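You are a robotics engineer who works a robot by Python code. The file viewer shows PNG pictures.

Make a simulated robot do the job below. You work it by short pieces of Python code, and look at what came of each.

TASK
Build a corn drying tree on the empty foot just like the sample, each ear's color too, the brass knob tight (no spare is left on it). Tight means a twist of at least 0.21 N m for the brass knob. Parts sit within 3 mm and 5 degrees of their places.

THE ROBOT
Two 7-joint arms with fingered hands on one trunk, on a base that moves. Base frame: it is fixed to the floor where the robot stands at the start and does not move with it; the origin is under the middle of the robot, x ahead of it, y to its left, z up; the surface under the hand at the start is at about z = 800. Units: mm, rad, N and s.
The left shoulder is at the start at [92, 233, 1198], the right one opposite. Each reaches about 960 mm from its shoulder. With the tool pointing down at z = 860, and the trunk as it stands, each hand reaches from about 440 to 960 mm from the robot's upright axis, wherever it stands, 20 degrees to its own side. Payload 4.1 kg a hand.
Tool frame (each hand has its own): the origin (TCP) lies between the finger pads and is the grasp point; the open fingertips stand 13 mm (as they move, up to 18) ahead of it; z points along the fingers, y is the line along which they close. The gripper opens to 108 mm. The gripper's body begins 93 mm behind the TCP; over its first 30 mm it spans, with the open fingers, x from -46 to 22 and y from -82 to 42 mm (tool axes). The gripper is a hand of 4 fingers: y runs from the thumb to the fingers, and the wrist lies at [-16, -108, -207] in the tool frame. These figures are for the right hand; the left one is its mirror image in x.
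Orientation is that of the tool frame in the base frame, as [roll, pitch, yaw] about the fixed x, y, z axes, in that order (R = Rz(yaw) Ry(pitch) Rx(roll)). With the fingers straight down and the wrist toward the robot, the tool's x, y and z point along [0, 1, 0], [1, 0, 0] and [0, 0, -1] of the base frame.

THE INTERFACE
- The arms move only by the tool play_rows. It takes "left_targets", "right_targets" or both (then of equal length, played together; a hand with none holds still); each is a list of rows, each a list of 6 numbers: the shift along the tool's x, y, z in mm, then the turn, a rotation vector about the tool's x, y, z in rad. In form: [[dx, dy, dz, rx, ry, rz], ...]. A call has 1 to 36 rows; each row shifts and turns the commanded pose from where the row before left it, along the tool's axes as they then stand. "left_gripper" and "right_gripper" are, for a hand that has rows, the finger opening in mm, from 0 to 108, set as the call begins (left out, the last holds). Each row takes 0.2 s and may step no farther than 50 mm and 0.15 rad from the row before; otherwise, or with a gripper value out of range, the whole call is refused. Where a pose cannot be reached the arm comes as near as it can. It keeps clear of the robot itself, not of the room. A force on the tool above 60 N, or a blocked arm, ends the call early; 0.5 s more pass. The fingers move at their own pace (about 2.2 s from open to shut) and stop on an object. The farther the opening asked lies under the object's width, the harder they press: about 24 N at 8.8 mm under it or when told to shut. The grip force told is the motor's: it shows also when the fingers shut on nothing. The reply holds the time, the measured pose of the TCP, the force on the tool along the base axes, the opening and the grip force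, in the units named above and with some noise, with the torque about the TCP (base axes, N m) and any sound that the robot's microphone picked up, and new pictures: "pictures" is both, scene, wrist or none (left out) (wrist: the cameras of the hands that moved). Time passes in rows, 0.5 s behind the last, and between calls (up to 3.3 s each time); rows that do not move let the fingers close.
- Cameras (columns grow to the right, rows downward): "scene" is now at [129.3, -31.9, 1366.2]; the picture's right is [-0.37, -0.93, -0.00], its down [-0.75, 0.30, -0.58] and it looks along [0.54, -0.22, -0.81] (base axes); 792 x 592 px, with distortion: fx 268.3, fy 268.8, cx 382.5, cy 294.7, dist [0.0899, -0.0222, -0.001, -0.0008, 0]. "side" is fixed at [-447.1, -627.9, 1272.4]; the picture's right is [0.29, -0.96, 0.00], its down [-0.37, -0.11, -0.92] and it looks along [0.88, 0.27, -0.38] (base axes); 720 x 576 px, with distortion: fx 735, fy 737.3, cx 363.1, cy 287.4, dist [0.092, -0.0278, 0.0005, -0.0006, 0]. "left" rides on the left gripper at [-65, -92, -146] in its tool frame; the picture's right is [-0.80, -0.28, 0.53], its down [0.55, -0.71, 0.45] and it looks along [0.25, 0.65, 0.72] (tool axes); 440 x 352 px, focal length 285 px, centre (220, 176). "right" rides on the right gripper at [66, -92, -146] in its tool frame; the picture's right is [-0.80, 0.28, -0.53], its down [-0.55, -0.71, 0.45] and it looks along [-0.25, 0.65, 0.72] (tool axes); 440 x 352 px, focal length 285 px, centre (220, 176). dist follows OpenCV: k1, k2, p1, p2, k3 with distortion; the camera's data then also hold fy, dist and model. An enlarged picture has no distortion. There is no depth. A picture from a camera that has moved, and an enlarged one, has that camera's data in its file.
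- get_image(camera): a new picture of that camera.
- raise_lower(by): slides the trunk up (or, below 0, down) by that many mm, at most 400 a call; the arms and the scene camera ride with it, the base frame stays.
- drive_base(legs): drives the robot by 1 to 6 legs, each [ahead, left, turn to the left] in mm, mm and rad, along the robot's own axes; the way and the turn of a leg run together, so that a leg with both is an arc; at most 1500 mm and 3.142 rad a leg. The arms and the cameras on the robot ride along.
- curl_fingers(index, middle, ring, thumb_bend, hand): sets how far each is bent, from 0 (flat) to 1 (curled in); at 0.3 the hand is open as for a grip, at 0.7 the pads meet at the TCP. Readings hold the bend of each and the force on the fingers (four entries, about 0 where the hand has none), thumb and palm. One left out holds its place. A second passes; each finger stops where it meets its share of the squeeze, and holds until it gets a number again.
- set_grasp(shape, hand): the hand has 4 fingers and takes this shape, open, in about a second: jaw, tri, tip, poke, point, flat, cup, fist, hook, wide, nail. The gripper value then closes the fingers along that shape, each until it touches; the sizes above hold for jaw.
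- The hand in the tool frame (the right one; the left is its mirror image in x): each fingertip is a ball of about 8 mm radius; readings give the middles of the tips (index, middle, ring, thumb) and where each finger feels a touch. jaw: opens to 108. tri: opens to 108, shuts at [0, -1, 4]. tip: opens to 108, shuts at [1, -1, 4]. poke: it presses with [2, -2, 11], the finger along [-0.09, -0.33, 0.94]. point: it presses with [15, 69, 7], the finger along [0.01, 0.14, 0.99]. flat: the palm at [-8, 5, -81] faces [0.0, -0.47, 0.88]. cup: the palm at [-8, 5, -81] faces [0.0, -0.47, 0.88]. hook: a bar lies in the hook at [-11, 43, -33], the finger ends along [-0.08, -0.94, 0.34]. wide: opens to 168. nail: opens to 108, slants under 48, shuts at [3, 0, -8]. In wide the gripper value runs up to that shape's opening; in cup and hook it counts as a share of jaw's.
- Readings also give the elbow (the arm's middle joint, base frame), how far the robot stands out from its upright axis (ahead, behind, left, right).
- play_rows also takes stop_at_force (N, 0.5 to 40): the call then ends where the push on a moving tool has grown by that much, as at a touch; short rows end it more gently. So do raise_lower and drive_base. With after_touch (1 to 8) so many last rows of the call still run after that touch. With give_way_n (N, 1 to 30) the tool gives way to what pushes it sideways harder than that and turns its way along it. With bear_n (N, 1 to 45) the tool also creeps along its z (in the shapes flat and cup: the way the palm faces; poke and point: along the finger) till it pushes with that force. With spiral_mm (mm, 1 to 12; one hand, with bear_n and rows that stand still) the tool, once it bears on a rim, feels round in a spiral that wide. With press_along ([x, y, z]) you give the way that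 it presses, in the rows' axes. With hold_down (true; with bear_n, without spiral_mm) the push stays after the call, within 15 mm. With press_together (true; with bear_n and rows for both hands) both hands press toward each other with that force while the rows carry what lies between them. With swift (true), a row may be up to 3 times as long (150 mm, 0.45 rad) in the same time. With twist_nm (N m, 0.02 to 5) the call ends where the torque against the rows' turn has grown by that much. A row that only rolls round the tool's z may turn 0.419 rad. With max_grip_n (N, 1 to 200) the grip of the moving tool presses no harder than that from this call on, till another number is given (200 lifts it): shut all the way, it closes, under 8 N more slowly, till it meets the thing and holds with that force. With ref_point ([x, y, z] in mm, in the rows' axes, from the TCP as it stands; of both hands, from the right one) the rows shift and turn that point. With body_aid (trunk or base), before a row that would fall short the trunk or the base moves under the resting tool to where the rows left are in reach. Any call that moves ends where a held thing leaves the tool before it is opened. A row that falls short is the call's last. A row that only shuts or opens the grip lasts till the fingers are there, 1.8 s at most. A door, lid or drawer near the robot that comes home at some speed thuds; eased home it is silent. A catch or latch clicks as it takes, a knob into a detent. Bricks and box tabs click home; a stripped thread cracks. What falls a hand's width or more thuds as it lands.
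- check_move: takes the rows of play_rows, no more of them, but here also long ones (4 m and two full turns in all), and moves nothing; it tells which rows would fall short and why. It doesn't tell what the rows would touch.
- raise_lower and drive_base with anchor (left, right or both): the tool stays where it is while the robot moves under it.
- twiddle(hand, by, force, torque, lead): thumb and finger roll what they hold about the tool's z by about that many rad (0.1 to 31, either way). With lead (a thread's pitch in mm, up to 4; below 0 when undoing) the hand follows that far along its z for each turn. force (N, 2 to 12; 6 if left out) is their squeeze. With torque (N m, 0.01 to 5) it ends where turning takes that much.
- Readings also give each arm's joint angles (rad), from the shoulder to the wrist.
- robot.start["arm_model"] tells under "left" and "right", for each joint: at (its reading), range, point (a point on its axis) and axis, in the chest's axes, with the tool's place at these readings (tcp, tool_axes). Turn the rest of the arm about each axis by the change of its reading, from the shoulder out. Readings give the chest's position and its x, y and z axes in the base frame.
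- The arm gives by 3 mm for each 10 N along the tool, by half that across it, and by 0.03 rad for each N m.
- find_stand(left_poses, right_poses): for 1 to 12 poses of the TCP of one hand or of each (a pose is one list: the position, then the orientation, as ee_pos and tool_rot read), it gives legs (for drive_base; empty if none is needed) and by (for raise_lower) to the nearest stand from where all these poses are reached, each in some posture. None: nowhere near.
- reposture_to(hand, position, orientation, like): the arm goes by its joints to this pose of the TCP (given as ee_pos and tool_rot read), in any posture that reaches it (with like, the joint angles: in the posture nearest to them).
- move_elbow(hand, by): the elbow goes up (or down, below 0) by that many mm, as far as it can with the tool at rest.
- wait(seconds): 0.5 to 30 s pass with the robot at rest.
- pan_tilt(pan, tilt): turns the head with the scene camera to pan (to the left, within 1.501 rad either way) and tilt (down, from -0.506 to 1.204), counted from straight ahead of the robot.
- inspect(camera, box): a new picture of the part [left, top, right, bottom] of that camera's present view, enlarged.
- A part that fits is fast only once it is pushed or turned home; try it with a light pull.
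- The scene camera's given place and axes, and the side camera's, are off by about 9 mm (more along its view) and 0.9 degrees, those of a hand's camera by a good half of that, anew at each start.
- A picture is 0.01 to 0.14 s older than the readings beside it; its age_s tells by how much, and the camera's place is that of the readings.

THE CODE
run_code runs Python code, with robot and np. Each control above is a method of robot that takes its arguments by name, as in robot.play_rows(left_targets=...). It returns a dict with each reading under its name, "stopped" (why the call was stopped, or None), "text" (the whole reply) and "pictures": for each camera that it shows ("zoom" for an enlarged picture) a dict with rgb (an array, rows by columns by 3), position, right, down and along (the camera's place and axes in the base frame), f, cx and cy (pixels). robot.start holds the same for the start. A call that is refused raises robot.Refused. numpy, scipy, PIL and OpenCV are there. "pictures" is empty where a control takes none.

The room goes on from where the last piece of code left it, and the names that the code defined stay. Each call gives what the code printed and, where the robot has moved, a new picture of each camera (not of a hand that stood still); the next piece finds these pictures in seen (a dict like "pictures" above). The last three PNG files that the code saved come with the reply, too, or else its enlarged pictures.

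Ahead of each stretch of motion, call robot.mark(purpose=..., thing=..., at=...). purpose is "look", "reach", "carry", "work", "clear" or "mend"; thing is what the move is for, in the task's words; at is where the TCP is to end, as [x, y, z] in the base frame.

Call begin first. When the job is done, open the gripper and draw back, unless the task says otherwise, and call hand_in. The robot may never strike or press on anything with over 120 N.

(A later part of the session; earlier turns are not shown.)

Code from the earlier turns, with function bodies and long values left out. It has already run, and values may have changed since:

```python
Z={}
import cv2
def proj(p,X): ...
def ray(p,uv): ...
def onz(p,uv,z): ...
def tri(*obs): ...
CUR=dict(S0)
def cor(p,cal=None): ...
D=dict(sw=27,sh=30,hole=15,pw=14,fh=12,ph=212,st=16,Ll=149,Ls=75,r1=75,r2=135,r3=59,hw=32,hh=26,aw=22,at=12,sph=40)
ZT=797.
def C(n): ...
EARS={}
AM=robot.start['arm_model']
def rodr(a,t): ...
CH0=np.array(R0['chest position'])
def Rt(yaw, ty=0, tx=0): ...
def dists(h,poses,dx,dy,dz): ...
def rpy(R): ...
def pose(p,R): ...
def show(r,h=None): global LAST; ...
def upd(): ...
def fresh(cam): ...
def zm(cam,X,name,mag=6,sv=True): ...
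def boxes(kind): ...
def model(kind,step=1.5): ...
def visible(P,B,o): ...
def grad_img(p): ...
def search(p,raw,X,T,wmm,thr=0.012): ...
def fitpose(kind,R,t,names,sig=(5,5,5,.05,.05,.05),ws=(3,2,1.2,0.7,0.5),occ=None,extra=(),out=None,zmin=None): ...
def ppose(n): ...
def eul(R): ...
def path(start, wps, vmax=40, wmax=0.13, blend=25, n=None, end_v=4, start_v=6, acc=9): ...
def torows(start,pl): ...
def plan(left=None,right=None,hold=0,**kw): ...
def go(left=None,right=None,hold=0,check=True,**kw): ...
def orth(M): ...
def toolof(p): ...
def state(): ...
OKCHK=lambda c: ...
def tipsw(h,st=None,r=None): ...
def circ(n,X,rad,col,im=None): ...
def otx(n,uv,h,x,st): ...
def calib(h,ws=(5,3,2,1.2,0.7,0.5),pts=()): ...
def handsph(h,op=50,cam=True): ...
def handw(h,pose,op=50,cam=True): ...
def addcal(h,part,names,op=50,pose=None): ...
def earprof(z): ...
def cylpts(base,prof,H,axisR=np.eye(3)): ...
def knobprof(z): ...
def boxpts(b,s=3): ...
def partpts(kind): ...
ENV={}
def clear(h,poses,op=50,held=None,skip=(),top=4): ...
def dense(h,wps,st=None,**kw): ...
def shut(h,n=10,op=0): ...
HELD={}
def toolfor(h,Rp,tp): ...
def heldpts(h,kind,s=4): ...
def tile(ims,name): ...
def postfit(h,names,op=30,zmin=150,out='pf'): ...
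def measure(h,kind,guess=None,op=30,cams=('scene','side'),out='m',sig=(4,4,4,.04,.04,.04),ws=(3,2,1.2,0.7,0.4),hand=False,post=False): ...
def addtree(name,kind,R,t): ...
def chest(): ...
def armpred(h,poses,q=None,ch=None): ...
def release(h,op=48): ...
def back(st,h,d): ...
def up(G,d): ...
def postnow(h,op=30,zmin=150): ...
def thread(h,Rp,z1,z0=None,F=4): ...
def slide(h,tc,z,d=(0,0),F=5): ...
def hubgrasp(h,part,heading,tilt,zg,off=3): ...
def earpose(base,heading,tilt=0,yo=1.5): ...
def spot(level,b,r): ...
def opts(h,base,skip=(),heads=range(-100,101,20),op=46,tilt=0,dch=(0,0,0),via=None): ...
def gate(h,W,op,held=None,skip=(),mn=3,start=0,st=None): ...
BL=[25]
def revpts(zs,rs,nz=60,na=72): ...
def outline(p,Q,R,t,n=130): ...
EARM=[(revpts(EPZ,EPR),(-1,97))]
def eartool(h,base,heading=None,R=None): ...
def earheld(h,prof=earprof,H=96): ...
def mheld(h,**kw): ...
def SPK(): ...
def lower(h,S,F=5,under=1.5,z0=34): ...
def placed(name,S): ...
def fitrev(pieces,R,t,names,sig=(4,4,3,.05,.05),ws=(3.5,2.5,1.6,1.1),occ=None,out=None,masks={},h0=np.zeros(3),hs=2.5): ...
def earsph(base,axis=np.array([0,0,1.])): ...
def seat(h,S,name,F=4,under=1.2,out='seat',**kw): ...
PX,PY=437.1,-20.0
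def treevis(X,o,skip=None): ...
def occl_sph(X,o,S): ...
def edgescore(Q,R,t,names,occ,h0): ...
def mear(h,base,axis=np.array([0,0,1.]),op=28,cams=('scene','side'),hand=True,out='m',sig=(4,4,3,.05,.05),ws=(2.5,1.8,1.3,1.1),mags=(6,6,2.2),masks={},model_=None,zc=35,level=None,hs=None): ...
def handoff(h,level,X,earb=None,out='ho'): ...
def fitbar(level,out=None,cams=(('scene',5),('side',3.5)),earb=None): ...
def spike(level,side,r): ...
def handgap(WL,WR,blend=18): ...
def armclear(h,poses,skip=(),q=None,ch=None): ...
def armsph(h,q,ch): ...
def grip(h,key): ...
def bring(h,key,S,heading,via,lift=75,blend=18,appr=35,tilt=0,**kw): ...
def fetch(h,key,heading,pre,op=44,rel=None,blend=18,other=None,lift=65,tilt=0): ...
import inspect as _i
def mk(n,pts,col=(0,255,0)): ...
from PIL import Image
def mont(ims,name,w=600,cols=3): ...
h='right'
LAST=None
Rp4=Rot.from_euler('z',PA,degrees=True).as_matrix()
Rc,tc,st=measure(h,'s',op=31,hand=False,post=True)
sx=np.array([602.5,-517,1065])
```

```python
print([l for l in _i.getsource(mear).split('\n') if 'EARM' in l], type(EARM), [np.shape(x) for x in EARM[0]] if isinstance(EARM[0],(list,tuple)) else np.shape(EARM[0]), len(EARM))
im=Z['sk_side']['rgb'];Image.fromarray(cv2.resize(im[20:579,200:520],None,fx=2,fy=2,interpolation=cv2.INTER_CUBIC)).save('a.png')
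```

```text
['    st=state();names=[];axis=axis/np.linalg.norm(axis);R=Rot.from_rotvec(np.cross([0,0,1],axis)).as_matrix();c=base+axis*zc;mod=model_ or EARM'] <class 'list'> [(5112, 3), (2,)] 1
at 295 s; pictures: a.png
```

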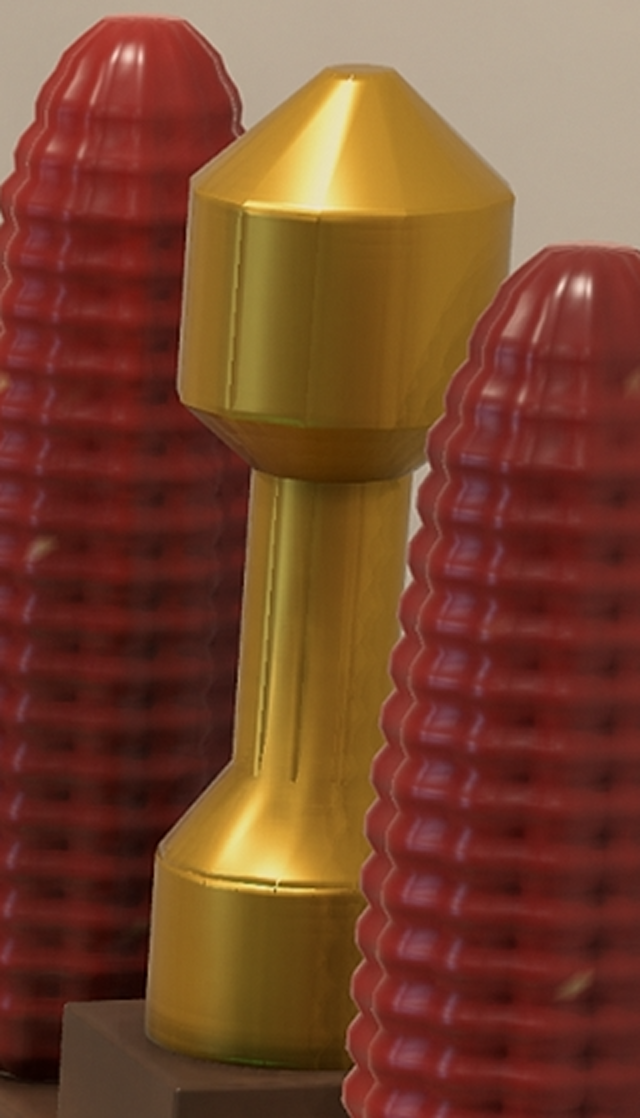

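```python
def onplane(p,uv,X0):
    d=ray(p,uv)[0];o=p['position'];n=(X0-o)*[1,1,0];n/=np.linalg.norm(n);return o+d*((X0-o)@n)/(d@n),np.cross([0,0,1],n)
pts={'baseL':(146,1035),'base topL':(156,850),'stem botL':(232,762),'stem topL':(252,468),'stem topR':(411,472),'head botL':(178,393),'head topL':(190,180),'head topR':(515,196),'tipL':(320,71),'tipR':(395,71)}
X0=np.array([603,-517.2,1060])
for k,(u,v) in pts.items():
    X,l=onplane(C('sk_side'),(200+u/2,20+v/2),X0);print(k,round((X-X0)@l,2),round(X[2],2))
# top of the knob from two cameras
X,e=tri((C('sk_side'),(200+357/2,20+71/2)),(C('sk_scene'),((1035-660)*792/660,70*792/660)));print(X,e)
```

```text
baseL 12.67 1020.26
base topL 12.83 1036.83
stem botL 6.76 1044.87
stem topL 6.72 1070.62
stem topR -6.84 1070.72
head botL 13.46 1076.9
head topL 13.59 1095.18
head topR -13.92 1094.61
tipL 3.22 1104.73
tipR -3.09 1104.89
[ 603.07 -517.27 1105.2 ] [0.4, 0.4]
at 295 s; pictures: none, as the robot has not moved
```

```python
KZ=[0,16.6,24.6,50.5,56.5,74.7,84.7];KR=[12.7,12.7,6.75,6.75,13.7,13.7,3.15]
def knobprof(z): return np.interp(z,KZ,KR)
KM=[(revpts(KZ[:3],KR[:3],20),(0,24.6)),(revpts(KZ[2:4],KR[2:4],20),(26,48)),(revpts(KZ[3:],KR[3:],30),(52,84.7))]
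def brass(n):
    im=Z[n]['rgb'].astype(float);r,g,b=im[...,0],im[...,1],im[...,2]
    return (b<0.45*g)&(g>0.55*r)&(g<0.85*r)&(r>60)
def greyish(n):
    im=Z[n]['rgb'].astype(float);r,g,b=im[...,0],im[...,1],im[...,2]
    return (b>0.75*g)&(b<1.02*g)&(r<1.25*g)&(r>0.9*g)&(r>60)
from scipy.optimize import least_squares
def silhouette_pts(n,box):
    B=brass(n);Gy=greyish(n);k=np.ones((5,5),np.uint8)
    e=(cv2.dilate(B.astype(np.uint8),np.ones((3,3),np.uint8))>0)&(cv2.dilate(Gy.astype(np.uint8),np.ones((3,3),np.uint8))>0)
    v,u=np.nonzero(e);m=(u>box[0])&(u<box[2])&(v>box[1])&(v<box[3]);return np.c_[u[m],v[m]].astype(float)
KA=revpts(KZ,KR,120,90)
def sdist(n,base,uv):
    # signed distance (mm) of viewing rays to the knob's surface
    p=C(n);d=ray(p,uv);o=p['position']-base;L=np.linalg.norm(o+[0,0,-42]);s=np.linspace(L-70,L+70,281)
    X=o+d[:,None,:]*s[None,:,None];r=np.hypot(X[...,0],X[...,1]);z=X[...,2]
    zz=np.clip(z,0,84.7);sl=(knobprof(zz+.05)-knobprof(zz-.05))/.1
    f=np.maximum((r-knobprof(zz))/np.sqrt(1+sl*sl),np.maximum(-z,z-84.7));return f.min(1)
OB={'kr':silhouette_pts('kr',(90,180,330,290)),'kr2':silhouette_pts('kr2',(200,10,330,290))}
for k in OB:print(k,len(OB[k]))
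f=lambda x:np.concatenate([sdist(n,np.array([x[0],x[1],ZT+x[2]]),OB[n][::2]) for n in OB]+[[x[2]/0.3]])
s=least_squares(f,[745,-538,0],loss='soft_l1',f_scale=0.5,diff_step=None,x_scale=1);print(s.x,np.median(np.abs(s.fun)))
kb=np.array([s.x[0],s.x[1],ZT])
def kover(n,base,R=np.eye(3)):
    im=np.ascontiguousarray(Z[n]['rgb']).copy();p=C(n)
    for Q,(z0,z1) in KM:
        P,T=outline(p,Q,R,base)
        for u,v in proj(p,P@R.T+base)[::2]:cv2.circle(im,(int(u*16),int(v*16)),10,(0,255,0),-1,cv2.LINE_AA,4)
    return im
mont([kover(n,kb) for n in('kr','kr2','kl','k1')],'a.png',w=660,cols=2)
```

```text
kr 205
kr2 209
[ 751.03 -532.69    8.54] 1.8746116070884025
at 295 s; pictures: a.png
```

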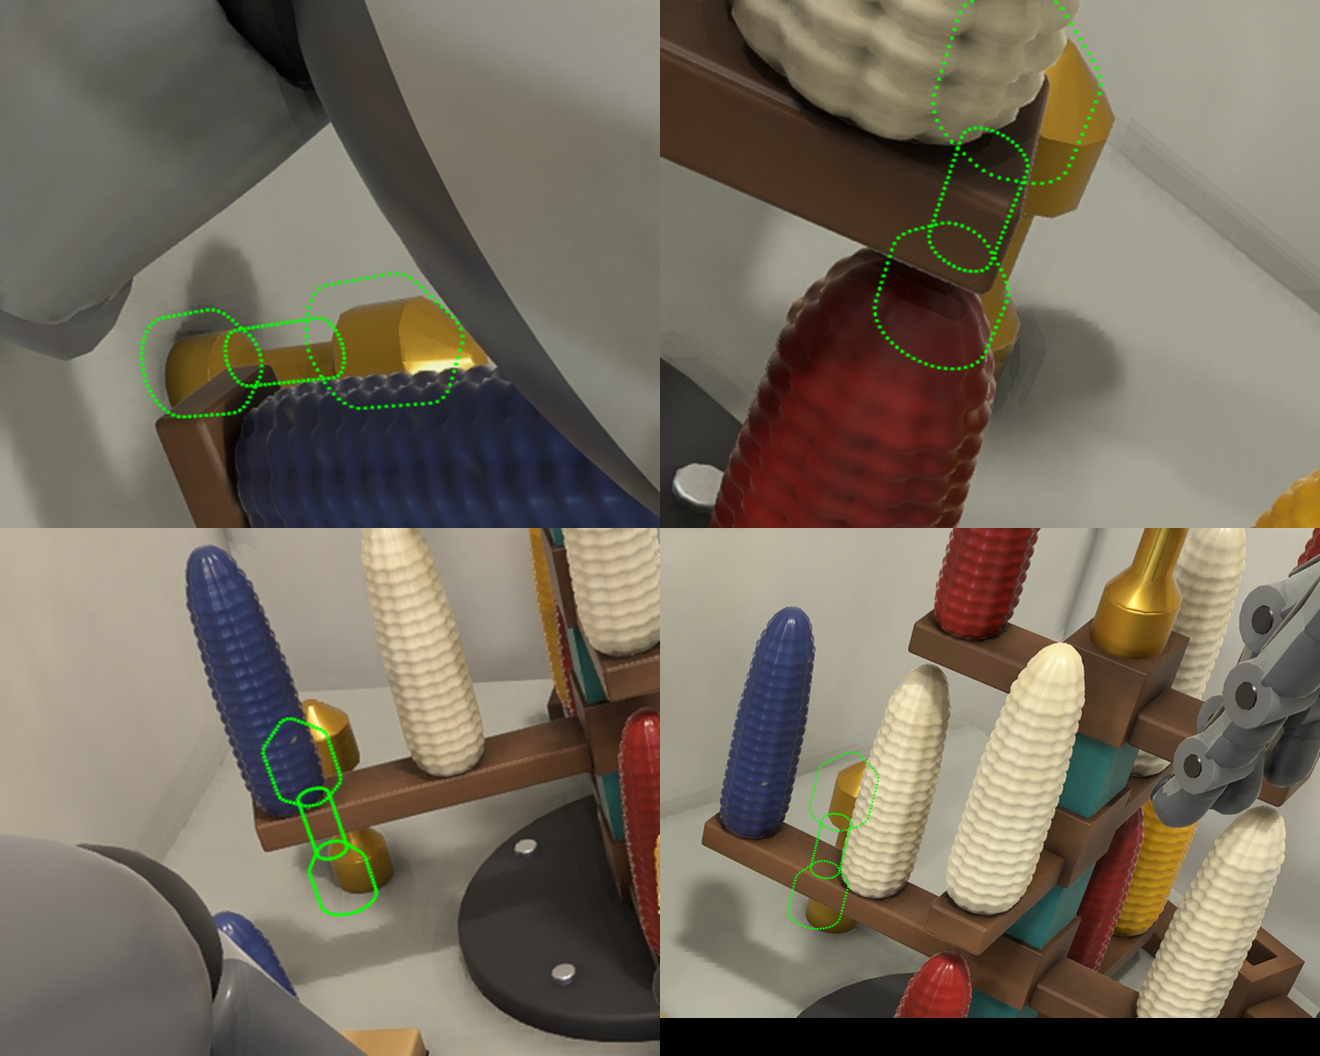

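```python
OB={'kr':np.array([(166,370),(172,348),(215,333),(290,347),(338,316),(380,303),(420,296),(455,320)])/1.5,
    'kr2':(np.array([(1072,40),(1095,85),(1113,117),(1097,165),(1080,207),(1050,217),(1020,260),(1020,330)])-[660,0])/1.5}
f=lambda x:np.concatenate([sdist(n,np.array([x[0],x[1],ZT]),OB[n]) for n in OB])
s=least_squares(f,[745,-540],loss='soft_l1',f_scale=0.5);print(s.x,s.fun.round(1))
kb=np.array([s.x[0],s.x[1],ZT])
mont([kover(n,kb) for n in('kr','kr2','kl','k1')],'a.png',w=660,cols=2)
```

```text
[ 745.83 -539.84] [-0.5 -0.3  0.2  0.3  0.2  0.4  0.6  0.4 -0.4 -1.5 -0.7 -0.3  0.2 -0.   0.3 -0. ]
at 295 s; pictures: a.png
```

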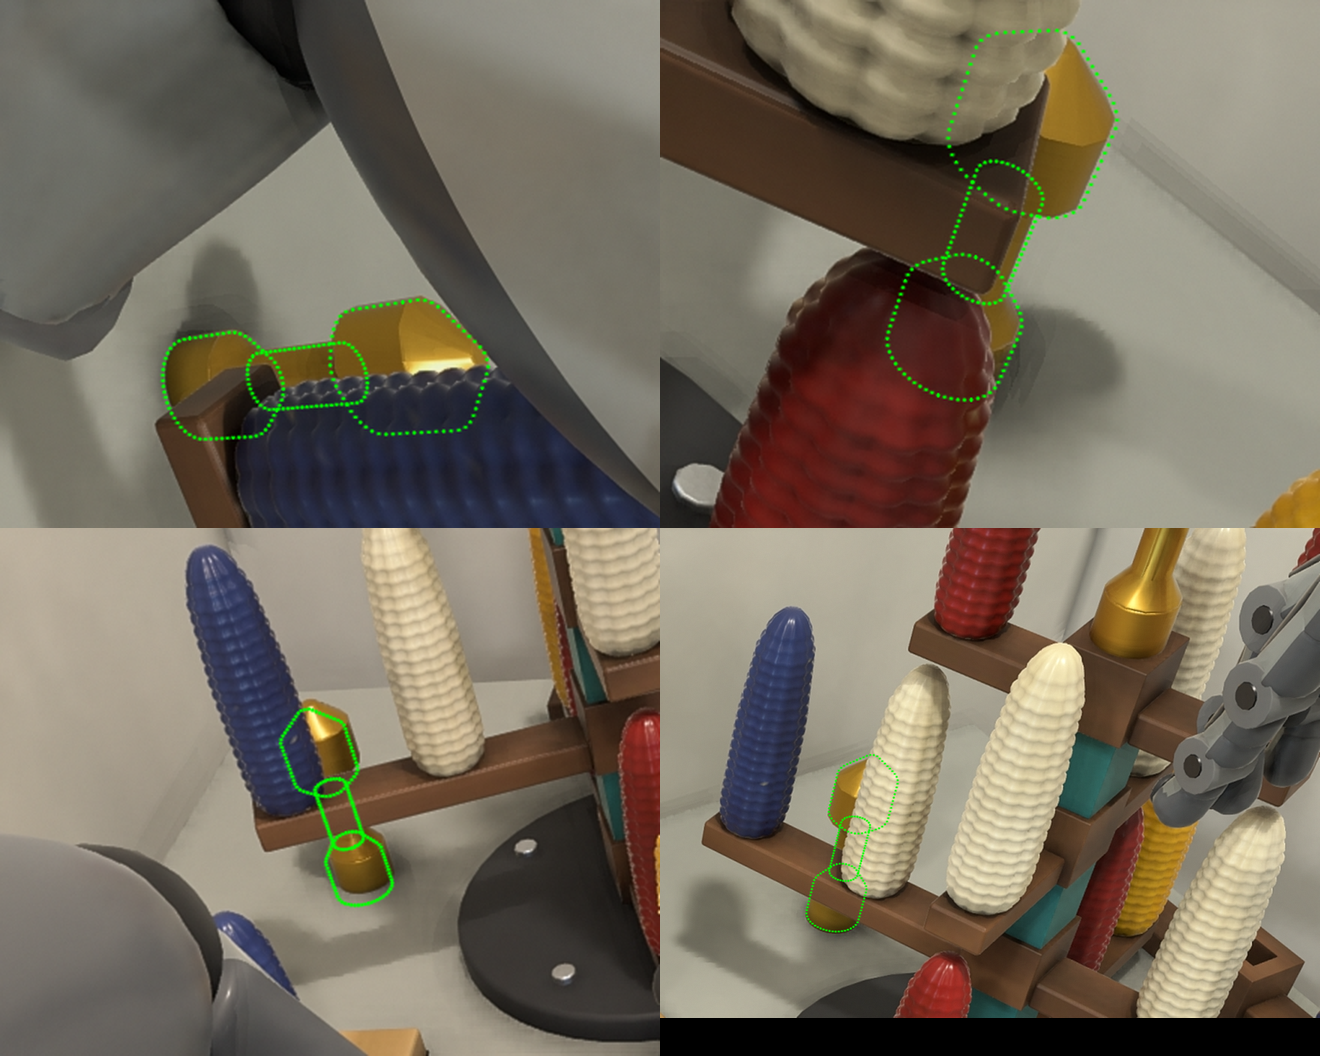

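```python
ENV['knob']=cylpts(kb,knobprof,84)
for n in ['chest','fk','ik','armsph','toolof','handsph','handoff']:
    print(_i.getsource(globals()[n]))
print(LAST['text'])
```

```text
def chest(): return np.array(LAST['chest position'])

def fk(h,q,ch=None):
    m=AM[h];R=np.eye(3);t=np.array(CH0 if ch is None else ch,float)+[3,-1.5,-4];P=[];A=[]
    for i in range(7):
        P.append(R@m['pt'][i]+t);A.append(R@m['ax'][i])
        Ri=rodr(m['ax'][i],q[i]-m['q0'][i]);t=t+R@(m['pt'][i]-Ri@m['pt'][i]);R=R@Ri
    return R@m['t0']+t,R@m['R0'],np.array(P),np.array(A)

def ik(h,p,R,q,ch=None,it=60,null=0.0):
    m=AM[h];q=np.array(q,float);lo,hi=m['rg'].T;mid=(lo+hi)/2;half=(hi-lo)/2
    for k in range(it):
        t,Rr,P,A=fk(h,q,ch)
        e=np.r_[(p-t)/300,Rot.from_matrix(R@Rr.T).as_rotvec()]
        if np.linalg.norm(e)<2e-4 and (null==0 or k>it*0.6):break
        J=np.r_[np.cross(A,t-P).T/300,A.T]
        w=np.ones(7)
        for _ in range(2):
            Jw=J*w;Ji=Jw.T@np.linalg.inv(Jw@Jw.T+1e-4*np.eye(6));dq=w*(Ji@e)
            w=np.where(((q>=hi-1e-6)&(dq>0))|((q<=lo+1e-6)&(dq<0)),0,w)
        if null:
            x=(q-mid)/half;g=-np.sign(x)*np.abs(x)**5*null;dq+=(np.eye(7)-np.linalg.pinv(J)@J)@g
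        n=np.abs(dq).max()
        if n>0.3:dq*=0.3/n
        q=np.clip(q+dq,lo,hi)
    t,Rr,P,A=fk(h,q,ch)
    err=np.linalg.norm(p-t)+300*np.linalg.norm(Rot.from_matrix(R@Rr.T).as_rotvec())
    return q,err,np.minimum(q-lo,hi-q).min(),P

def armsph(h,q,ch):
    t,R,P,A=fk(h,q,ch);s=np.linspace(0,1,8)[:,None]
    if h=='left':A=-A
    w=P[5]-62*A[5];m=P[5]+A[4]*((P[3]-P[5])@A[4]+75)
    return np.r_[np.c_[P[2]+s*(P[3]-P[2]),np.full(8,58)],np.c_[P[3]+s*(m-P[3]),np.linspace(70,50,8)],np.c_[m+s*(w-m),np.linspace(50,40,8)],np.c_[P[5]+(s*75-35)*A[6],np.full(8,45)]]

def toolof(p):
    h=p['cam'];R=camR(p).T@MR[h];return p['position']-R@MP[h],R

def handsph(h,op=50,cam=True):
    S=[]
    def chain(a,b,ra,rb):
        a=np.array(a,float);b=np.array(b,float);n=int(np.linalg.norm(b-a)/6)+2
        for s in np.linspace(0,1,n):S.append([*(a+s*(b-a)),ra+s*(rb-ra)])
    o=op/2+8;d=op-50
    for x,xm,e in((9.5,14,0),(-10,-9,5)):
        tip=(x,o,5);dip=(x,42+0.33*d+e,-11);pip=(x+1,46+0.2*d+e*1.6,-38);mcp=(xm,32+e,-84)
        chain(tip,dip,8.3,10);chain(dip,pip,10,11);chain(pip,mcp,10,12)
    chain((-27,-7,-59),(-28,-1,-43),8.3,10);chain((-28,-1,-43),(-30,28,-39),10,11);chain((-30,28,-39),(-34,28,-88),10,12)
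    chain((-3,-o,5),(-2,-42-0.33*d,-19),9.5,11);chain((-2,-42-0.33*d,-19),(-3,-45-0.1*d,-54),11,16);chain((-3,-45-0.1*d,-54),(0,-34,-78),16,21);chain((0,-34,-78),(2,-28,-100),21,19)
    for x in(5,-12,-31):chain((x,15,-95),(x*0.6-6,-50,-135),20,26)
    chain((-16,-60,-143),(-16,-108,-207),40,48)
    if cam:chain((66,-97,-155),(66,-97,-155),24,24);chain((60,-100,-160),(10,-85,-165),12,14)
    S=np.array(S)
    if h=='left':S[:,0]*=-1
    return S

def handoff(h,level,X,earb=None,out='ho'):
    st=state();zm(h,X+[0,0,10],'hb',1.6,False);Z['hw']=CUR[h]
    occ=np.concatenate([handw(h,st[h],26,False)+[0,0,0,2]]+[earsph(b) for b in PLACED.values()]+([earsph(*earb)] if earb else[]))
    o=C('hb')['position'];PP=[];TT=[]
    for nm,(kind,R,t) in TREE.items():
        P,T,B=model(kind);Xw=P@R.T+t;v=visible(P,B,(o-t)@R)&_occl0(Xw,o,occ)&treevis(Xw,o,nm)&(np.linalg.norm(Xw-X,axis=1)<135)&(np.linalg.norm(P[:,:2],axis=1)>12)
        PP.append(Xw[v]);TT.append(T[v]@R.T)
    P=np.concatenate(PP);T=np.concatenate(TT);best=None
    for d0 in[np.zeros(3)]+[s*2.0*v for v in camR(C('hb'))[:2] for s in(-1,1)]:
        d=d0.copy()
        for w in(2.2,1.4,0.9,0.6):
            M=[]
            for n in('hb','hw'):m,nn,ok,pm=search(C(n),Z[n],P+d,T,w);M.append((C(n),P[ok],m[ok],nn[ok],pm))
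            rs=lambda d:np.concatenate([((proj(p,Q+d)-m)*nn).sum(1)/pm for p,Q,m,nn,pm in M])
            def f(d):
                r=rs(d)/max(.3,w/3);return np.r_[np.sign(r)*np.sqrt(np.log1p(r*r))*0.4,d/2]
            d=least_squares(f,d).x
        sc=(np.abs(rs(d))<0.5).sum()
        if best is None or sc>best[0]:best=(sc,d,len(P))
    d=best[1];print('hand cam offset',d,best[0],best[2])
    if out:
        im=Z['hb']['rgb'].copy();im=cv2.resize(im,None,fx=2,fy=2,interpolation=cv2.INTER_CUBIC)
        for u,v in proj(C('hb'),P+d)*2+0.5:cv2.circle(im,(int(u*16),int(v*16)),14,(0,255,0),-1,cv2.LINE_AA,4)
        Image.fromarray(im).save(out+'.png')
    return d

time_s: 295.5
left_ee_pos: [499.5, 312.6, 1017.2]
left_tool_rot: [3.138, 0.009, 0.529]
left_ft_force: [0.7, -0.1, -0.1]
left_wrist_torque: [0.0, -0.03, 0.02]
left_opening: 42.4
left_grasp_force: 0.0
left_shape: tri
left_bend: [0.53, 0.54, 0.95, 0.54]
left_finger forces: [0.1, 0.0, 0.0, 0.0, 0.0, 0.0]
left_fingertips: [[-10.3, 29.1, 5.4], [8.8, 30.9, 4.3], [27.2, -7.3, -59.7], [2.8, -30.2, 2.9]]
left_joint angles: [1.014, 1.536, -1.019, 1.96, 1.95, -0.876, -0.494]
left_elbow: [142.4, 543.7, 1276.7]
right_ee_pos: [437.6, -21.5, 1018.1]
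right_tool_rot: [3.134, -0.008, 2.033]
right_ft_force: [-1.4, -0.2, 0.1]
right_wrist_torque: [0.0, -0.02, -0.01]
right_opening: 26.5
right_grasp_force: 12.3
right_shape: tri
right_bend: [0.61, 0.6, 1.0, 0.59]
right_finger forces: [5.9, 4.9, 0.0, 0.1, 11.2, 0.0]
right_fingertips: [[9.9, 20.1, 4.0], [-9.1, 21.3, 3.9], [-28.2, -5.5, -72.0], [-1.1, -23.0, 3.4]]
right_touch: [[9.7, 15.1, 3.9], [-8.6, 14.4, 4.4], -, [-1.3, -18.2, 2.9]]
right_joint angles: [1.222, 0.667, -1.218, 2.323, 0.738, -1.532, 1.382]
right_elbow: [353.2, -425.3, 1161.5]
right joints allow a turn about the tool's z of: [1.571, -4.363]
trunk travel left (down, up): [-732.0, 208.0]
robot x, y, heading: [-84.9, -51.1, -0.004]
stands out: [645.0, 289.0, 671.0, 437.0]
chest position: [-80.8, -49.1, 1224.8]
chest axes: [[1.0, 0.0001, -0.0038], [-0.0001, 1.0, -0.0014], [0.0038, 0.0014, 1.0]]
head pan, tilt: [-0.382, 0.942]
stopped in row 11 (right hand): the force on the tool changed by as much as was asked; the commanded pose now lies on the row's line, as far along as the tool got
at 295 s; pictures: none, as the robot has not moved
```

```python
p=cor(CUR['scene'])
for nm,uv,z in[('edge L',(131,531),800),('edge R',(578,303),800),('edge M',(360,420),800),('leg R foot',(474,389),0),('leg L foot',(292,488),0),('base front L',(337,470),250),('base front M',(385,448),250),('base front R',(443,470),250),('base side L',(300,548),250)]:
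    print(nm,onz(p,uv,z).round())
robot.inspect(camera='scene',box=[130,330,600,592]);
def chest():
    a=np.array(LAST['chest axes'])[0];return np.r_[LAST['chest position'],np.arctan2(a[1],a[0])]
def fk(h,q,ch=None):
    ch=np.array(CH0 if ch is None else ch,float);m=AM[h];R=rodr(np.array([0,0,1.]),ch[3]) if len(ch)>3 else np.eye(3);t=ch[:3]+R@[3,-1.5,-4];P=[];A=[]
    for i in range(7):
        P.append(R@m['pt'][i]+t);A.append(R@m['ax'][i])
        Ri=rodr(m['ax'][i],q[i]-m['q0'][i]);t=t+R@(m['pt'][i]-Ri@m['pt'][i]);R=R@Ri
    return R@m['t0']+t,R@m['R0'],np.array(P),np.array(A)
print(fk('right',LAST['right_joint angles'],chest())[0],LAST['right_ee_pos'],chest())
# knob grasp headings
for hd in(70,80,90,100,110,120):
  for tl in (0,):
    R=Rt(hd,tl);G=(kb+[0,0,69],R)
    print(hd,tl,clear('right',[up(G,z) for z in(260,200,150,100,60,30,0)],44,skip=('knob',),top=3),(G[0]+R@[-16,-108,-207]).round())
```

```text
edge L [180. 311. 800.]
edge R [ 244. -723.  800.]
edge M [187. -86. 800.]
leg R foot [ 274. -680.    0.]
leg L foot [226. 251.   0.]
base front L [184.  38. 250.]
base front M [ 179. -145.  250.]
base front R [  42. -311.  250.]
base side L [ 42. 194. 250.]
[ 437.57  -21.99 1017.  ] [437.6, -21.5, 1018.1] [ -80.8  -49.1 1224.8    0. ]
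70 0 [(('hand', 'sample'), (9.3, 6)), (('hand', 'table'), (54.5, 6)), (('hand', 'back'), (78.8, 0))] [ 724. -647. 1077.]
80 0 [(('hand', 'sample'), (13.7, 6)), (('hand', 'table'), (54.5, 6)), (('hand', 'back'), (79.6, 6))] [ 743. -649. 1077.]
90 0 [(('hand', 'sample'), (10.8, 6)), (('hand', 'table'), (54.5, 6)), (('hand', 'back'), (76.8, 0))] [ 762. -648. 1077.]
100 0 [(('hand', 'sample'), (9.3, 6)), (('hand', 'table'), (54.5, 6)), (('hand', 'back'), (58.1, 6))] [ 780. -643. 1077.]
110 0 [(('hand', 'sample'), (4.1, 6)), (('hand', 'back'), (40.1, 0)), (('hand', 'table'), (54.5, 6))] [ 798. -636. 1077.]
120 0 [(('hand', 'sample'), (2.9, 6)), (('hand', 'back'), (23.5, 0)), (('hand', 'table'), (54.5, 6))] [ 814. -625. 1077.]
at 295 s; pictures: 1162_zoom.png
```

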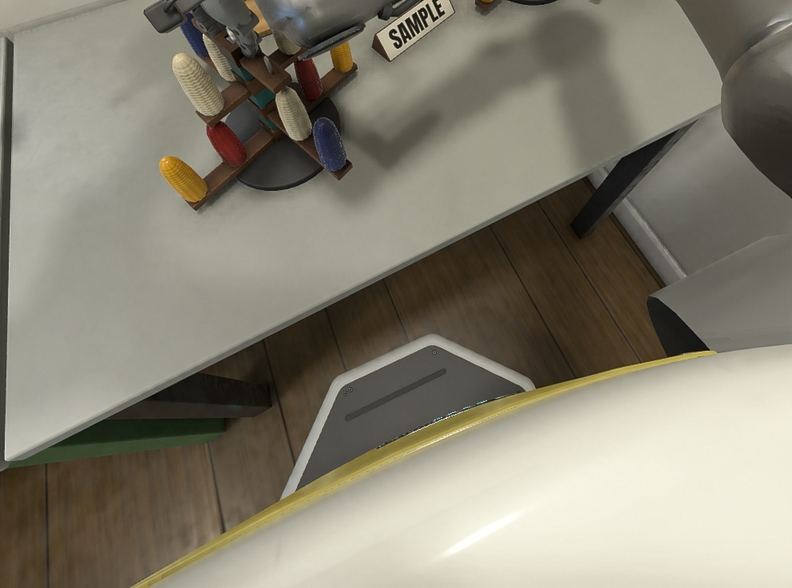

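```python
ENV['Tknob']=cylpts(np.array([PX,PY,1020.]),knobprof,84)
Sf=spike(3,1,D['r3']);Sn=spike(3,-1,D['r3']);print(Sf,Sn,EARS['F0red'],EARS['B1red'])
for hh,heads in(('right',range(-30,150,15)),('left',range(-150,31,15))):
  for nm,S_ in(('far',Sf),('near',Sn)):
    out=[]
    for hd in heads:
        G=earpose(S_,hd);c=clear(hh,[up(G,z) for z in(60,40,30,20,10,0)],42,top=1)[0];out.append((hd,c[1][0]))
    print(hh,nm,out)
  for key in('F0red','B1red'):
    out=[]
    for hd in heads:
        G=earpose(EARS[key],hd);c=clear(hh,[up(G,z) for z in(60,40,30,20,10,0)],44,skip=(key,),top=1)[0];out.append((hd,c[1][0]))
    print(hh,key,out)
```

```text
[ 488.81    6.76 1003.41] [ 386.17  -46.35 1004.22] [657.15  10.34 814.2 ] [746.25 -71.82 814.2 ]
right far [(-30, 17.1), (-15, 9.9), (0, 0.2), (15, -7.2), (30, -8.1), (45, -1.9), (60, 7.4), (75, 17.7), (90, 27.7), (105, 28.6), (120, 28.2), (135, 24.2)]
right near [(-30, 17.3), (-15, 5.7), (0, -4.7), (15, -8.8), (30, -9.3), (45, -8.7), (60, -1.3), (75, 0.3), (90, 4.2), (105, 10.2), (120, 13.8), (135, 16.0)]
right F0red [(-30, 16.3), (-15, 17.3), (0, 15.0), (15, 20.5), (30, 21.4), (45, 22.3), (60, 36.2), (75, 42.5), (90, 44.7), (105, 48.3), (120, 41.6), (135, 33.0)]
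right B1red [(-30, 30.4), (-15, 38.8), (0, 37.7), (15, 33.5), (30, 24.9), (45, 15.4), (60, 5.1), (75, -2.0), (90, -1.7), (105, -8.0), (120, -6.8), (135, -27.7)]
left far [(-150, -9.9), (-135, -9.9), (-120, -3.7), (-105, 7.6), (-90, 18.5), (-75, 26.9), (-60, 28.7), (-45, 29.2), (-30, 24.7), (-15, 14.5), (0, 4.4), (15, -4.5), (30, -8.7)]
left near [(-150, -5.4), (-135, -2.2), (-120, 6.0), (-105, 15.9), (-90, 18.4), (-75, 15.0), (-60, 12.8), (-45, 8.0), (-30, 2.2), (-15, 0.3), (0, -6.2), (15, -9.8), (30, -8.4)]
left F0red [(-150, 34.7), (-135, 46.5), (-120, 45.2), (-105, 43.2), (-90, 37.5), (-75, 30.7), (-60, 27.1), (-45, 22.0), (-30, 15.5), (-15, 16.3), (0, 16.3), (15, 20.2), (30, 29.6)]
left B1red [(-150, -48.5), (-135, -36.6), (-120, -18.6), (-105, 4.4), (-90, 2.3), (-75, 2.3), (-60, 8.0), (-45, 16.7), (-30, 25.3), (-15, 23.9), (0, 21.5), (15, 18.1), (30, 11.6)]
at 295 s; pictures: none, as the robot has not moved
```

```python
st=state()
KG=(kb+[0,0,69],Rt(80))
def sw(h,ch,G):
    R=rodr(np.array([0,0,1.]),ch[3]);s=ch[:3]+R@np.array([73,-239 if h=='right' else 236,-3]);w=G[0]+G[1]@np.array([-16 if h=='right' else 16,-108,-207]);return int(np.linalg.norm(w-s))
print('now',sw('right',chest(),st['right']),sw('right',chest(),(np.array([618.,-682,826]),Rt(4.5))))
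TP=lambda hd:(np.array([PX,PY,1095.]),Rt(hd))
for th in(0,10,20,30,40):
  for bx,by in[(60,-110),(20,-160),(0,-130),(0,-200),(-20,-170),(-40,-200),(-60,-240)]:
    for z in(1175,1215):
        ch=np.array([bx+4,by+2,z,np.radians(th)]);k=sw('right',ch,KG)
        if k<700 and k>640:
            print(th,bx,by,z,'knob',k,'post',[sw('right',ch,TP(a)) for a in(27,60,90)],'L F0',sw('left',ch,earpose(EARS['F0red'],-60)),'near',sw('left',ch,earpose(Sn,-75)),'B1',sw('left',ch,earpose(EARS['B1red'],-30)),'far',sw('left',ch,earpose(Sf,-45)),'R B1',sw('right',ch,earpose(EARS['B1red'],30)),'R far',sw('right',ch,earpose(Sf,85)))
```

```text
now 407 693
0 60 -110 1175 knob 683 post [361, 367, 405] L F0 487 near 265 B1 546 far 305 R B1 569 R far 444
0 60 -110 1215 knob 690 post [349, 355, 394] L F0 495 near 252 B1 554 far 294 R B1 576 R far 437
0 20 -160 1175 knob 699 post [422, 427, 464] L F0 527 near 294 B1 575 far 341 R B1 625 R far 504
10 60 -110 1175 knob 655 post [327, 329, 366] L F0 528 near 305 B1 589 far 346 R B1 526 R far 403
10 60 -110 1215 knob 662 post [313, 316, 353] L F0 536 near 294 B1 596 far 336 R B1 534 R far 395
10 20 -160 1175 knob 669 post [386, 389, 424] L F0 568 near 334 B1 618 far 381 R B1 582 R far 463
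10 20 -160 1215 knob 675 post [375, 377, 414] L F0 575 near 324 B1 625 far 373 R B1 589 R far 456
10 0 -130 1175 knob 699 post [376, 384, 423] L F0 587 near 356 B1 642 far 401 R B1 588 R far 462
10 0 -200 1175 knob 672 post [428, 429, 463] L F0 590 near 352 B1 633 far 403 R B1 617 R far 503
10 0 -200 1215 knob 679 post [418, 419, 454] L F0 597 near 343 B1 640 far 395 R B1 624 R far 497
20 60 -110 1215 knob 643 post [276, 275, 312] L F0 578 near 335 B1 637 far 378 R B1 493 R far 352
20 20 -160 1175 knob 645 post [349, 349, 383] L F0 610 near 375 B1 660 far 423 R B1 539 R far 421
20 20 -160 1215 knob 653 post [336, 336, 372] L F0 617 near 366 B1 667 far 415 R B1 547 R far 413
20 0 -130 1175 knob 677 post [337, 343, 382] L F0 630 near 398 B1 685 far 443 R B1 546 R far 420
20 0 -130 1215 knob 684 post [324, 330, 370] L F0 636 near 389 B1 691 far 436 R B1 554 R far 412
20 0 -200 1175 knob 647 post [391, 389, 422] L F0 632 near 393 B1 676 far 444 R B1 574 R far 461
20 0 -200 1215 knob 654 post [380, 378, 412] L F0 639 near 385 B1 682 far 437 R B1 581 R far 454
20 -20 -170 1175 knob 677 post [378, 382, 419] L F0 650 near 413 B1 698 far 462 R B1 579 R far 458
20 -20 -170 1215 knob 683 post [366, 370, 408] L F0 657 near 405 B1 704 far 455 R B1 587 R far 451
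20 -40 -200 1175 knob 683 post [412, 415, 452] L F0 672 near 432 B1 715 far 483 R B1 609 R far 491
20 -40 -200 1215 knob 690 post [401, 405, 442] L F0 678 near 424 B1 721 far 476 R B1 616 R far 485
20 -60 -240 1175 knob 688 post [454, 456, 491] L F0 696 near 454 B1 733 far 508 R B1 645 R far 531
20 -60 -240 1215 knob 695 post [445, 446, 482] L F0 702 near 447 B1 739 far 501 R B1 651 R far 525
30 0 -130 1175 knob 664 post [298, 303, 341] L F0 672 near 438 B1 725 far 484 R B1 506 R far 378
30 0 -130 1215 knob 671 post [283, 289, 328] L F0 678 near 430 B1 731 far 478 R B1 515 R far 369
30 -20 -170 1175 knob 661 post [339, 342, 378] L F0 693 near 454 B1 740 far 504 R B1 539 R far 416
30 -20 -170 1215 knob 668 post [325, 328, 366] L F0 699 near 447 B1 745 far 497 R B1 546 R far 408
30 -40 -200 1175 knob 665 post [372, 374, 410] L F0 715 near 474 B1 757 far 525 R B1 568 R far 449
30 -40 -200 1215 knob 672 post [360, 362, 399] L F0 721 near 467 B1 763 far 519 R B1 576 R far 441
30 -60 -240 1175 knob 668 post [414, 415, 449] L F0 739 near 496 B1 775 far 550 R B1 603 R far 489
30 -60 -240 1215 knob 675 post [403, 404, 439] L F0 745 near 490 B1 781 far 544 R B1 610 R far 482
40 0 -130 1175 knob 661 post [260, 266, 304] L F0 712 near 476 B1 764 far 524 R B1 471 R far 339
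40 0 -130 1215 knob 668 post [242, 249, 289] L F0 719 near 469 B1 769 far 518 R B1 480 R far 329
40 -20 -170 1175 knob 655 post [299, 302, 339] L F0 734 near 494 B1 779 far 545 R B1 502 R far 376
40 -20 -170 1215 knob 662 post [284, 287, 326] L F0 740 near 487 B1 784 far 539 R B1 510 R far 367
40 -40 -200 1175 knob 657 post [332, 334, 370] L F0 756 near 515 B1 797 far 567 R B1 531 R far 408
40 -40 -200 1215 knob 664 post [318, 321, 358] L F0 762 near 508 B1 802 far 561 R B1 539 R far 400
40 -60 -240 1175 knob 657 post [373, 374, 408] L F0 781 near 538 B1 816 far 592 R B1 564 R far 447
40 -60 -240 1215 knob 664 post [361, 362, 398] L F0 787 near 532 B1 821 far 586 R B1 572 R far 440
at 295 s; pictures: none, as the robot has not moved
```

```python
def ride(ps,b0,b1):
    R=rodr(np.array([0,0,1.]),b1[2]-b0[2]);return (R@(ps[0]-[b0[0],b0[1],0])+[b1[0],b1[1],0],R@ps[1])
b0=np.array(LAST['robot x, y, heading'])
L=(st['right'][0]+[15,0,90],Rt(35))
A=armpred('right',dense('right',[L]));qL=A[-1][0]
for b1 in[(-10,-195,20),(0,-200,20),(-20,-220,20),(0,-230,15),(-20,-200,25)]:
  for z in(1225,):
    b1=np.array([b1[0],b1[1],np.radians(b1[2])]);ch=np.array([b1[0]+4,b1[1]+2,z,b1[2]])
    s2={'right':ride(L,b0,b1)}
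    W=[((660,-300,1130),Rt(65)),((755,-480,1100),Rt(80)),up(KG,170),KG]
    dd=dense('right',W,st=s2,blend=25)
    print(b1,s2['right'][0].round(),clear('right',dd[:-20],44,skip=('knob','Tknob'),top=2),armclear('right',dd[::2],q=qL,ch=ch,skip=('Tknob',)))
    q=armpred('right',dd[::2],qL,ch)[-1][0]
    for hd in(45,60,80):
        W2=[up(KG,200),((755,-480,1140),Rt(80)),((640,-260,1150),Rt(70)),up(TP(hd),40),TP(hd)]
        d2=dense('right',W2,st={'right':KG},blend=25);print('    ',hd,armclear('right',d2[::2],q=q,ch=ch,skip=('Tknob',)))
```

```text
[ -10.   -195.      0.35] [ 482.   19. 1107.] [(('hand', 'sample'), (53.8, 82)), (('hand', 'Er58'), (59.9, 5))] ([('rwall', (18, 42)), ('sample', (60, 51)), ('back', (82, 36))], 'margin', np.float64(0.18), 'err', np.float64(0.0), 'end q', array([ 0.63,  1.32, -0.71,  1.19,  2.08, -1.17, -1.26]), 'elbow', array([ 412., -665., 1165.]))
     45 ([('rwall', (18, 8)), ('sample', (65, 0)), ('back', (82, 17))], 'margin', np.float64(0.04), 'err', np.float64(0.0), 'end q', array([ 1.41,  0.75, -1.14,  2.48,  0.99, -1.62,  1.53]), 'elbow', array([ 543., -399., 1240.]))
     60 ([('rwall', (18, 8)), ('sample', (65, 0)), ('back', (82, 17))], 'margin', np.float64(0.05), 'err', np.float64(0.0), 'end q', array([ 1.36,  0.8 , -1.09,  2.46,  1.04, -1.45,  1.23]), 'elbow', array([ 540., -425., 1230.]))
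     80 ([('rwall', (18, 8)), ('sample', (65, 0)), ('back', (82, 17))], 'margin', np.float64(0.11), 'err', np.float64(0.0), 'end q', array([ 1.31,  0.85, -1.02,  2.41,  1.21, -1.25,  0.8 ]), 'elbow', array([ 537., -448., 1223.]))
[   0.   -200.      0.35] [ 492.   14. 1107.] [(('hand', 'sample'), (53.7, 81)), (('hand', 'Er58'), (62.2, 4))] ([('rwall', (10, 43)), ('sample', (67, 6)), ('back', (82, 35))], 'margin', np.float64(0.17), 'err', np.float64(0.0), 'end q', array([ 0.61,  1.36, -0.71,  1.27,  2.1 , -1.14, -1.23]), 'elbow', array([ 413., -680., 1174.]))
     45 ([('rwall', (10, 10)), ('sample', (67, 0)), ('back', (82, 17))], 'margin', np.float64(0.03), 'err', np.float64(0.0), 'end q', array([ 1.42,  0.72, -1.15,  2.48,  0.99, -1.63,  1.56]), 'elbow', array([ 553., -393., 1242.]))
     60 ([('rwall', (10, 10)), ('sample', (67, 0)), ('back', (82, 17))], 'margin', np.float64(0.04), 'err', np.float64(0.0), 'end q', array([ 1.37,  0.78, -1.1 ,  2.47,  1.03, -1.46,  1.26]), 'elbow', array([ 552., -420., 1231.]))
     80 ([('rwall', (10, 10)), ('sample', (67, 0)), ('back', (82, 17))], 'margin', np.float64(0.1), 'err', np.float64(0.0), 'end q', array([ 1.32,  0.83, -1.03,  2.42,  1.19, -1.26,  0.83]), 'elbow', array([ 548., -444., 1223.]))
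[ -20.   -220.      0.35] [ 472.   -6. 1107.] [(('hand', 'Er58'), (52.5, 3)), (('hand', 'sample'), (53.8, 80))] ([('rwall', (7, 41)), ('sample', (60, 50)), ('back', (82, 35))], 'margin', np.float64(0.2), 'err', np.float64(0.0), 'end q', array([ 0.66,  1.28, -0.71,  1.2 ,  2.04, -1.16, -1.21]), 'elbow', array([ 411., -680., 1159.]))
     45 ([('rwall', (7, 8)), ('sample', (65, 0)), ('back', (82, 17))], 'margin', np.float64(0.12), 'err', np.float64(0.0), 'end q', array([ 1.43,  0.7 , -1.15,  2.39,  0.98, -1.6 ,  1.5 ]), 'elbow', array([ 533., -404., 1240.]))
     60 ([('rwall', (7, 8)), ('sample', (65, 0)), ('back', (82, 17))], 'margin', np.float64(0.13), 'err', np.float64(0.0), 'end q', array([ 1.38,  0.75, -1.1 ,  2.38,  1.03, -1.43,  1.21]), 'elbow', array([ 532., -429., 1229.]))
     80 ([('rwall', (7, 8)), ('sample', (65, 0)), ('back', (82, 17))], 'margin', np.float64(0.19), 'err', np.float64(0.0), 'end q', array([ 1.33,  0.79, -1.04,  2.33,  1.2 , -1.25,  0.78]), 'elbow', array([ 530., -450., 1222.]))
[   0.   -230.      0.26] [ 509.  -60. 1107.] [(('hand', 'sample'), (53.6, 72)), (('hand', 'Er58'), (59.6, 0))] ([('rwall', (-8, 39)), ('sample', (60, 46)), ('back', (82, 31))], 'margin', np.float64(0.22), 'err', np.float64(0.1), 'end q', array([ 0.73,  1.2 , -0.74,  1.28,  1.96, -1.16, -1.13]), 'elbow', array([ 411., -702., 1147.]))
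     45 ([('rwall', (-8, 10)), ('sample', (65, 0)), ('back', (82, 17))], 'margin', np.float64(0.16), 'err', np.float64(0.0), 'end q', array([ 1.49,  0.57, -1.19,  2.34,  0.98, -1.59,  1.52]), 'elbow', array([ 535., -404., 1246.]))
     60 ([('rwall', (-8, 10)), ('sample', (65, 0)), ('back', (82, 17))], 'margin', np.float64(0.18), 'err', np.float64(0.0), 'end q', array([ 1.44,  0.61, -1.14,  2.33,  1.02, -1.43,  1.22]), 'elbow', array([ 536., -428., 1234.]))
     80 ([('rwall', (-8, 10)), ('sample', (65, 0)), ('back', (82, 17))], 'margin', np.float64(0.24), 'err', np.float64(0.0), 'end q', array([ 1.4 ,  0.65, -1.08,  2.28,  1.18, -1.25,  0.8 ]), 'elbow', array([ 535., -449., 1225.]))
[ -20.   -200.      0.44] [ 452.   56. 1107.] [(('hand', 'sample'), (53.7, 88)), (('hand', 'El58'), (58.8, 0))] ([('rwall', (23, 45)), ('sample', (64, 54)), ('back', (82, 39))], 'margin', np.float64(0.14), 'err', np.float64(0.0), 'end q', array([ 0.55,  1.42, -0.73,  1.18,  2.2 , -1.12, -1.32]), 'elbow', array([ 418., -659., 1185.]))
     45 ([('rwall', (23, 8)), ('sample', (69, 0)), ('back', (82, 17))], 'margin', np.float64(0.0), 'err', np.float64(0.0), 'end q', array([ 1.36,  0.84, -1.11,  2.51,  1.  , -1.64,  1.54]), 'elbow', array([ 548., -395., 1237.]))
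     60 ([('rwall', (23, 8)), ('sample', (69, 0)), ('back', (82, 17))], 'margin', np.float64(0.02), 'err', np.float64(0.0), 'end q', array([ 1.31,  0.9 , -1.05,  2.5 ,  1.04, -1.46,  1.24]), 'elbow', array([ 545., -422., 1228.]))
     80 ([('rwall', (23, 8)), ('sample', (69, 0)), ('back', (82, 17))], 'margin', np.float64(0.07), 'err', np.float64(0.0), 'end q', array([ 1.26,  0.95, -0.98,  2.44,  1.21, -1.25,  0.81]), 'elbow', array([ 541., -446., 1223.]))
at 295 s; pictures: none, as the robot has not moved
```

```python
res=[]
W=[((670,-300,1100),Rt(65)),((760,-480,1075),Rt(80)),up(KG,150),KG]
W2=[up(KG,170),((760,-470,1110),Rt(80)),((640,-260,1150),Rt(75)),up(TP(75),40),TP(75)]
d2=dense('right',W2,st={'right':KG},blend=25)
for th in(10,15,20,25,30):
  for bx,by in[(0,-130),(0,-160),(-20,-160),(-20,-190),(20,-140),(-40,-190),(-40,-160)]:
    for z in(1225,):
        b1=np.array([bx,by,np.radians(th)]);ch=np.array([b1[0]+4,b1[1]+2,z,b1[2]])
        if sw('right',ch,KG)>692:continue
        s2={'right':ride(L,b0,b1)};dd=dense('right',W,st=s2,blend=25)
        a=armclear('right',dd[::3]+[KG],q=qL,ch=ch,skip=('Tknob',));b=armclear('right',d2[::3],q=a[6],ch=ch,skip=('Tknob',))
        print(th,bx,by,'sw',sw('right',ch,KG),a[0][:2],a[2],'| back',b[0][:1],b[2],'| L',sw('left',ch,earpose(EARS['F0red'],-60)),sw('left',ch,earpose(Sn,-75)))
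print(clear('right',dd[:-20],44,skip=('knob','Tknob'),top=2))
```

```text
10 20 -140 sw 686 [('rwall', (44, 25)), ('sample', (50, 31))] 0.21 | back [('rwall', (44, 6))] 0.04 | L 577 324
15 0 -160 sw 683 [('rwall', (38, 27)), ('sample', (54, 33))] 0.2 | back [('rwall', (38, 5))] 0.07 | L 618 363
15 -20 -190 sw 689 [('rwall', (30, 26)), ('sample', (54, 32))] 0.22 | back [('rwall', (30, 5))] 0.18 | L 639 382
15 20 -140 sw 674 [('rwall', (41, 27)), ('sample', (56, 33))] 0.17 | back [('rwall', (41, 6))] 0.0 | L 598 346
20 0 -130 sw 686 [('sample', (53, 36)), ('rwall', (61, 30))] 0.14 | back [('sample', (35, 32))] 0.0 | L 638 388
20 0 -160 sw 672 [('rwall', (38, 29)), ('sample', (59, 35))] 0.16 | back [('rwall', (38, 6))] 0.0 | L 639 384
20 -20 -160 sw 690 [('rwall', (50, 29)), ('sample', (53, 35))] 0.17 | back [('rwall', (50, 6))] 0.05 | L 658 404
20 -20 -190 sw 678 [('rwall', (28, 28)), ('sample', (58, 34))] 0.19 | back [('rwall', (28, 6))] 0.11 | L 660 403
20 20 -140 sw 664 [('rwall', (44, 30)), ('sample', (62, 35))] 0.12 | back [('sample', (7, 30))] 0.0 | L 619 367
25 0 -130 sw 678 [('sample', (61, 38)), ('rwall', (69, 32))] 0.09 | back [('sample', (27, 30))] 0.0 | L 659 409
25 0 -160 sw 664 [('rwall', (45, 31)), ('sample', (66, 37))] 0.1 | back [('sample', (13, 31))] 0.0 | L 660 405
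25 -20 -160 sw 681 [('rwall', (54, 31)), ('sample', (59, 37))] 0.13 | back [('rwall', (53, 6))] 0.0 | L 679 425
25 -20 -190 sw 668 [('rwall', (31, 30)), ('sample', (63, 36))] 0.14 | back [('rwall', (31, 6))] 0.04 | L 681 424
25 20 -140 sw 656 [('rwall', (55, 31)), ('sample', (71, 37))] 0.07 | back [('sample', (1, 29))] 0.0 | L 640 388
25 -40 -190 sw 686 [('rwall', (42, 30)), ('sample', (58, 36))] 0.16 | back [('rwall', (42, 6))] 0.09 | L 701 444
30 0 -130 sw 673 [('sample', (69, 40)), ('rwall', (73, 40))] 0.03 | back [('sample', (0, 34))] 0.0 | L 680 429
30 0 -160 sw 658 [('rwall', (63, 33)), ('sample', (76, 39))] 0.05 | back [('sample', (-5, 29))] 0.0 | L 681 426
30 -20 -160 sw 675 [('rwall', (67, 33)), ('sample', (68, 39))] 0.07 | back [('sample', (39, 31))] 0.0 | L 700 446
30 -20 -190 sw 661 [('rwall', (43, 32)), ('sample', (71, 38))] 0.09 | back [('rwall', (43, 5))] 0.0 | L 702 445
30 20 -140 sw 651 [('rwall', (73, 39)), ('back', (78, 29))] 0.01 | back [('sample', (-16, 35))] 0.0 | L 661 408
30 -40 -190 sw 678 [('rwall', (50, 32)), ('sample', (65, 38))] 0.11 | back [('rwall', (50, 6))] 0.02 | L 722 465
30 -40 -160 sw 692 [('sample', (59, 40)), ('rwall', (73, 40))] 0.09 | back [('sample', (58, 34))] 0.0 | L 720 466
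[(('hand', 'sample'), (47.8, 97)), (('hand', 'El58'), (54.7, 8))]
at 295 s; pictures: none, as the robot has not moved
```

```python
st=state();h='right'
W=[up(st[h],50),L];BL[0]=12
e=ENV.pop('Tknob');gate(h,W,44,skip=('Tbar4',));
robot.mark(purpose='clear',thing='short bar',at=L[0].tolist());release(h,44)
r=go(right=W,blend=12)
Rb,tb=fitbar(3,out='b4')
robot.mark(purpose='reach',thing='brass knob',at=KG[0].tolist())
r=show(robot.drive_base(legs=[[50,-124,float(np.radians(19))]]));print(r['robot x, y, heading'],r['chest position'],r['stands out'])
```

```text
[(('hand', 'post'), (13.6, 0)), (('hand', 'Tsp3'), (22.9, 0)), (('hand', 'Er58'), (24.3, 0)), (('hand', 'El58'), (36.3, 0))] ([('Tbar4', (123, 0)), ('Er58', (136, 0)), ('post', (139, 0))], 'margin', np.float64(0.18), 'err', np.float64(0.0), 'end q', array([ 1.36,  0.72, -1.06,  2.29,  1.01, -1.49,  1.22]), 'elbow', array([ 365., -426., 1220.]))
6 rows
t 299.6 stopped: None
  right [450.8, -20.5, 1106.7] [-3.139, -0.001, 2.187] F [0.7, -0.1, -0.8] T [0.0, 0.03, 0.0] open 44.3 grip 0.1 ff [0.0, 0.0, 0.0, 0.0, 0.0, 0.0]
    q [1.36, 0.724, -1.047, 2.285, 1.031, -1.487, 1.176] elbow [361.7, -431.7, 1223.1] tips [[10.6, 30.4, 5.2], [-9.7, 29.0, 3.9], [-26.7, -6.8, -60.2], [-2.9, -30.6, 2.7]]
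    right joints allow a turn about the tool's z of [2.269, -4.014]
bar 4 [437.17 -19.91 992.75] [ 0.33  0.12 27.42] {'bscene': (339, 0.12), 'bside': (296, 0.17)}
t 301.7 stopped: None
  left [420.5, 366.2, 1017.3] [3.138, 0.009, 0.856] F [0.1, -0.4, -0.1] T [-0.01, 0.01, 0.02] open 42.4 grip 0.0 ff [0.0, 0.1, 0.0, 0.0, 0.0, 0.0]
    q [1.014, 1.538, -1.019, 1.962, 1.95, -0.876, -0.496] elbow [5.9, 468.4, 1275.9] tips [[-10.3, 29.1, 5.4], [8.8, 30.9, 4.3], [27.2, -7.3, -59.7], [2.8, -30.2, 2.9]]
  right [480.9, 34.1, 1106.1] [-3.139, -0.001, 2.514] F [-0.2, 0.1, -1.0] T [-0.02, -0.04, -0.01] open 44.3 grip 0.1 ff [0.1, 0.1, 0.0, 0.1, 0.1, 0.0]
    q [1.36, 0.724, -1.047, 2.285, 1.031, -1.487, 1.178] elbow [529.3, -377.6, 1223.6] tips [[10.6, 30.4, 5.2], [-9.7, 29.0, 3.9], [-26.7, -6.8, -60.2], [-2.9, -30.6, 2.7]]
[-15.8, -161.1, 0.33] [-13.1, -161.5, 1225.2] [645.0, 289.0, 671.0, 445.0]
at 302 s; pictures: scene, right, left, side, b4.png
```

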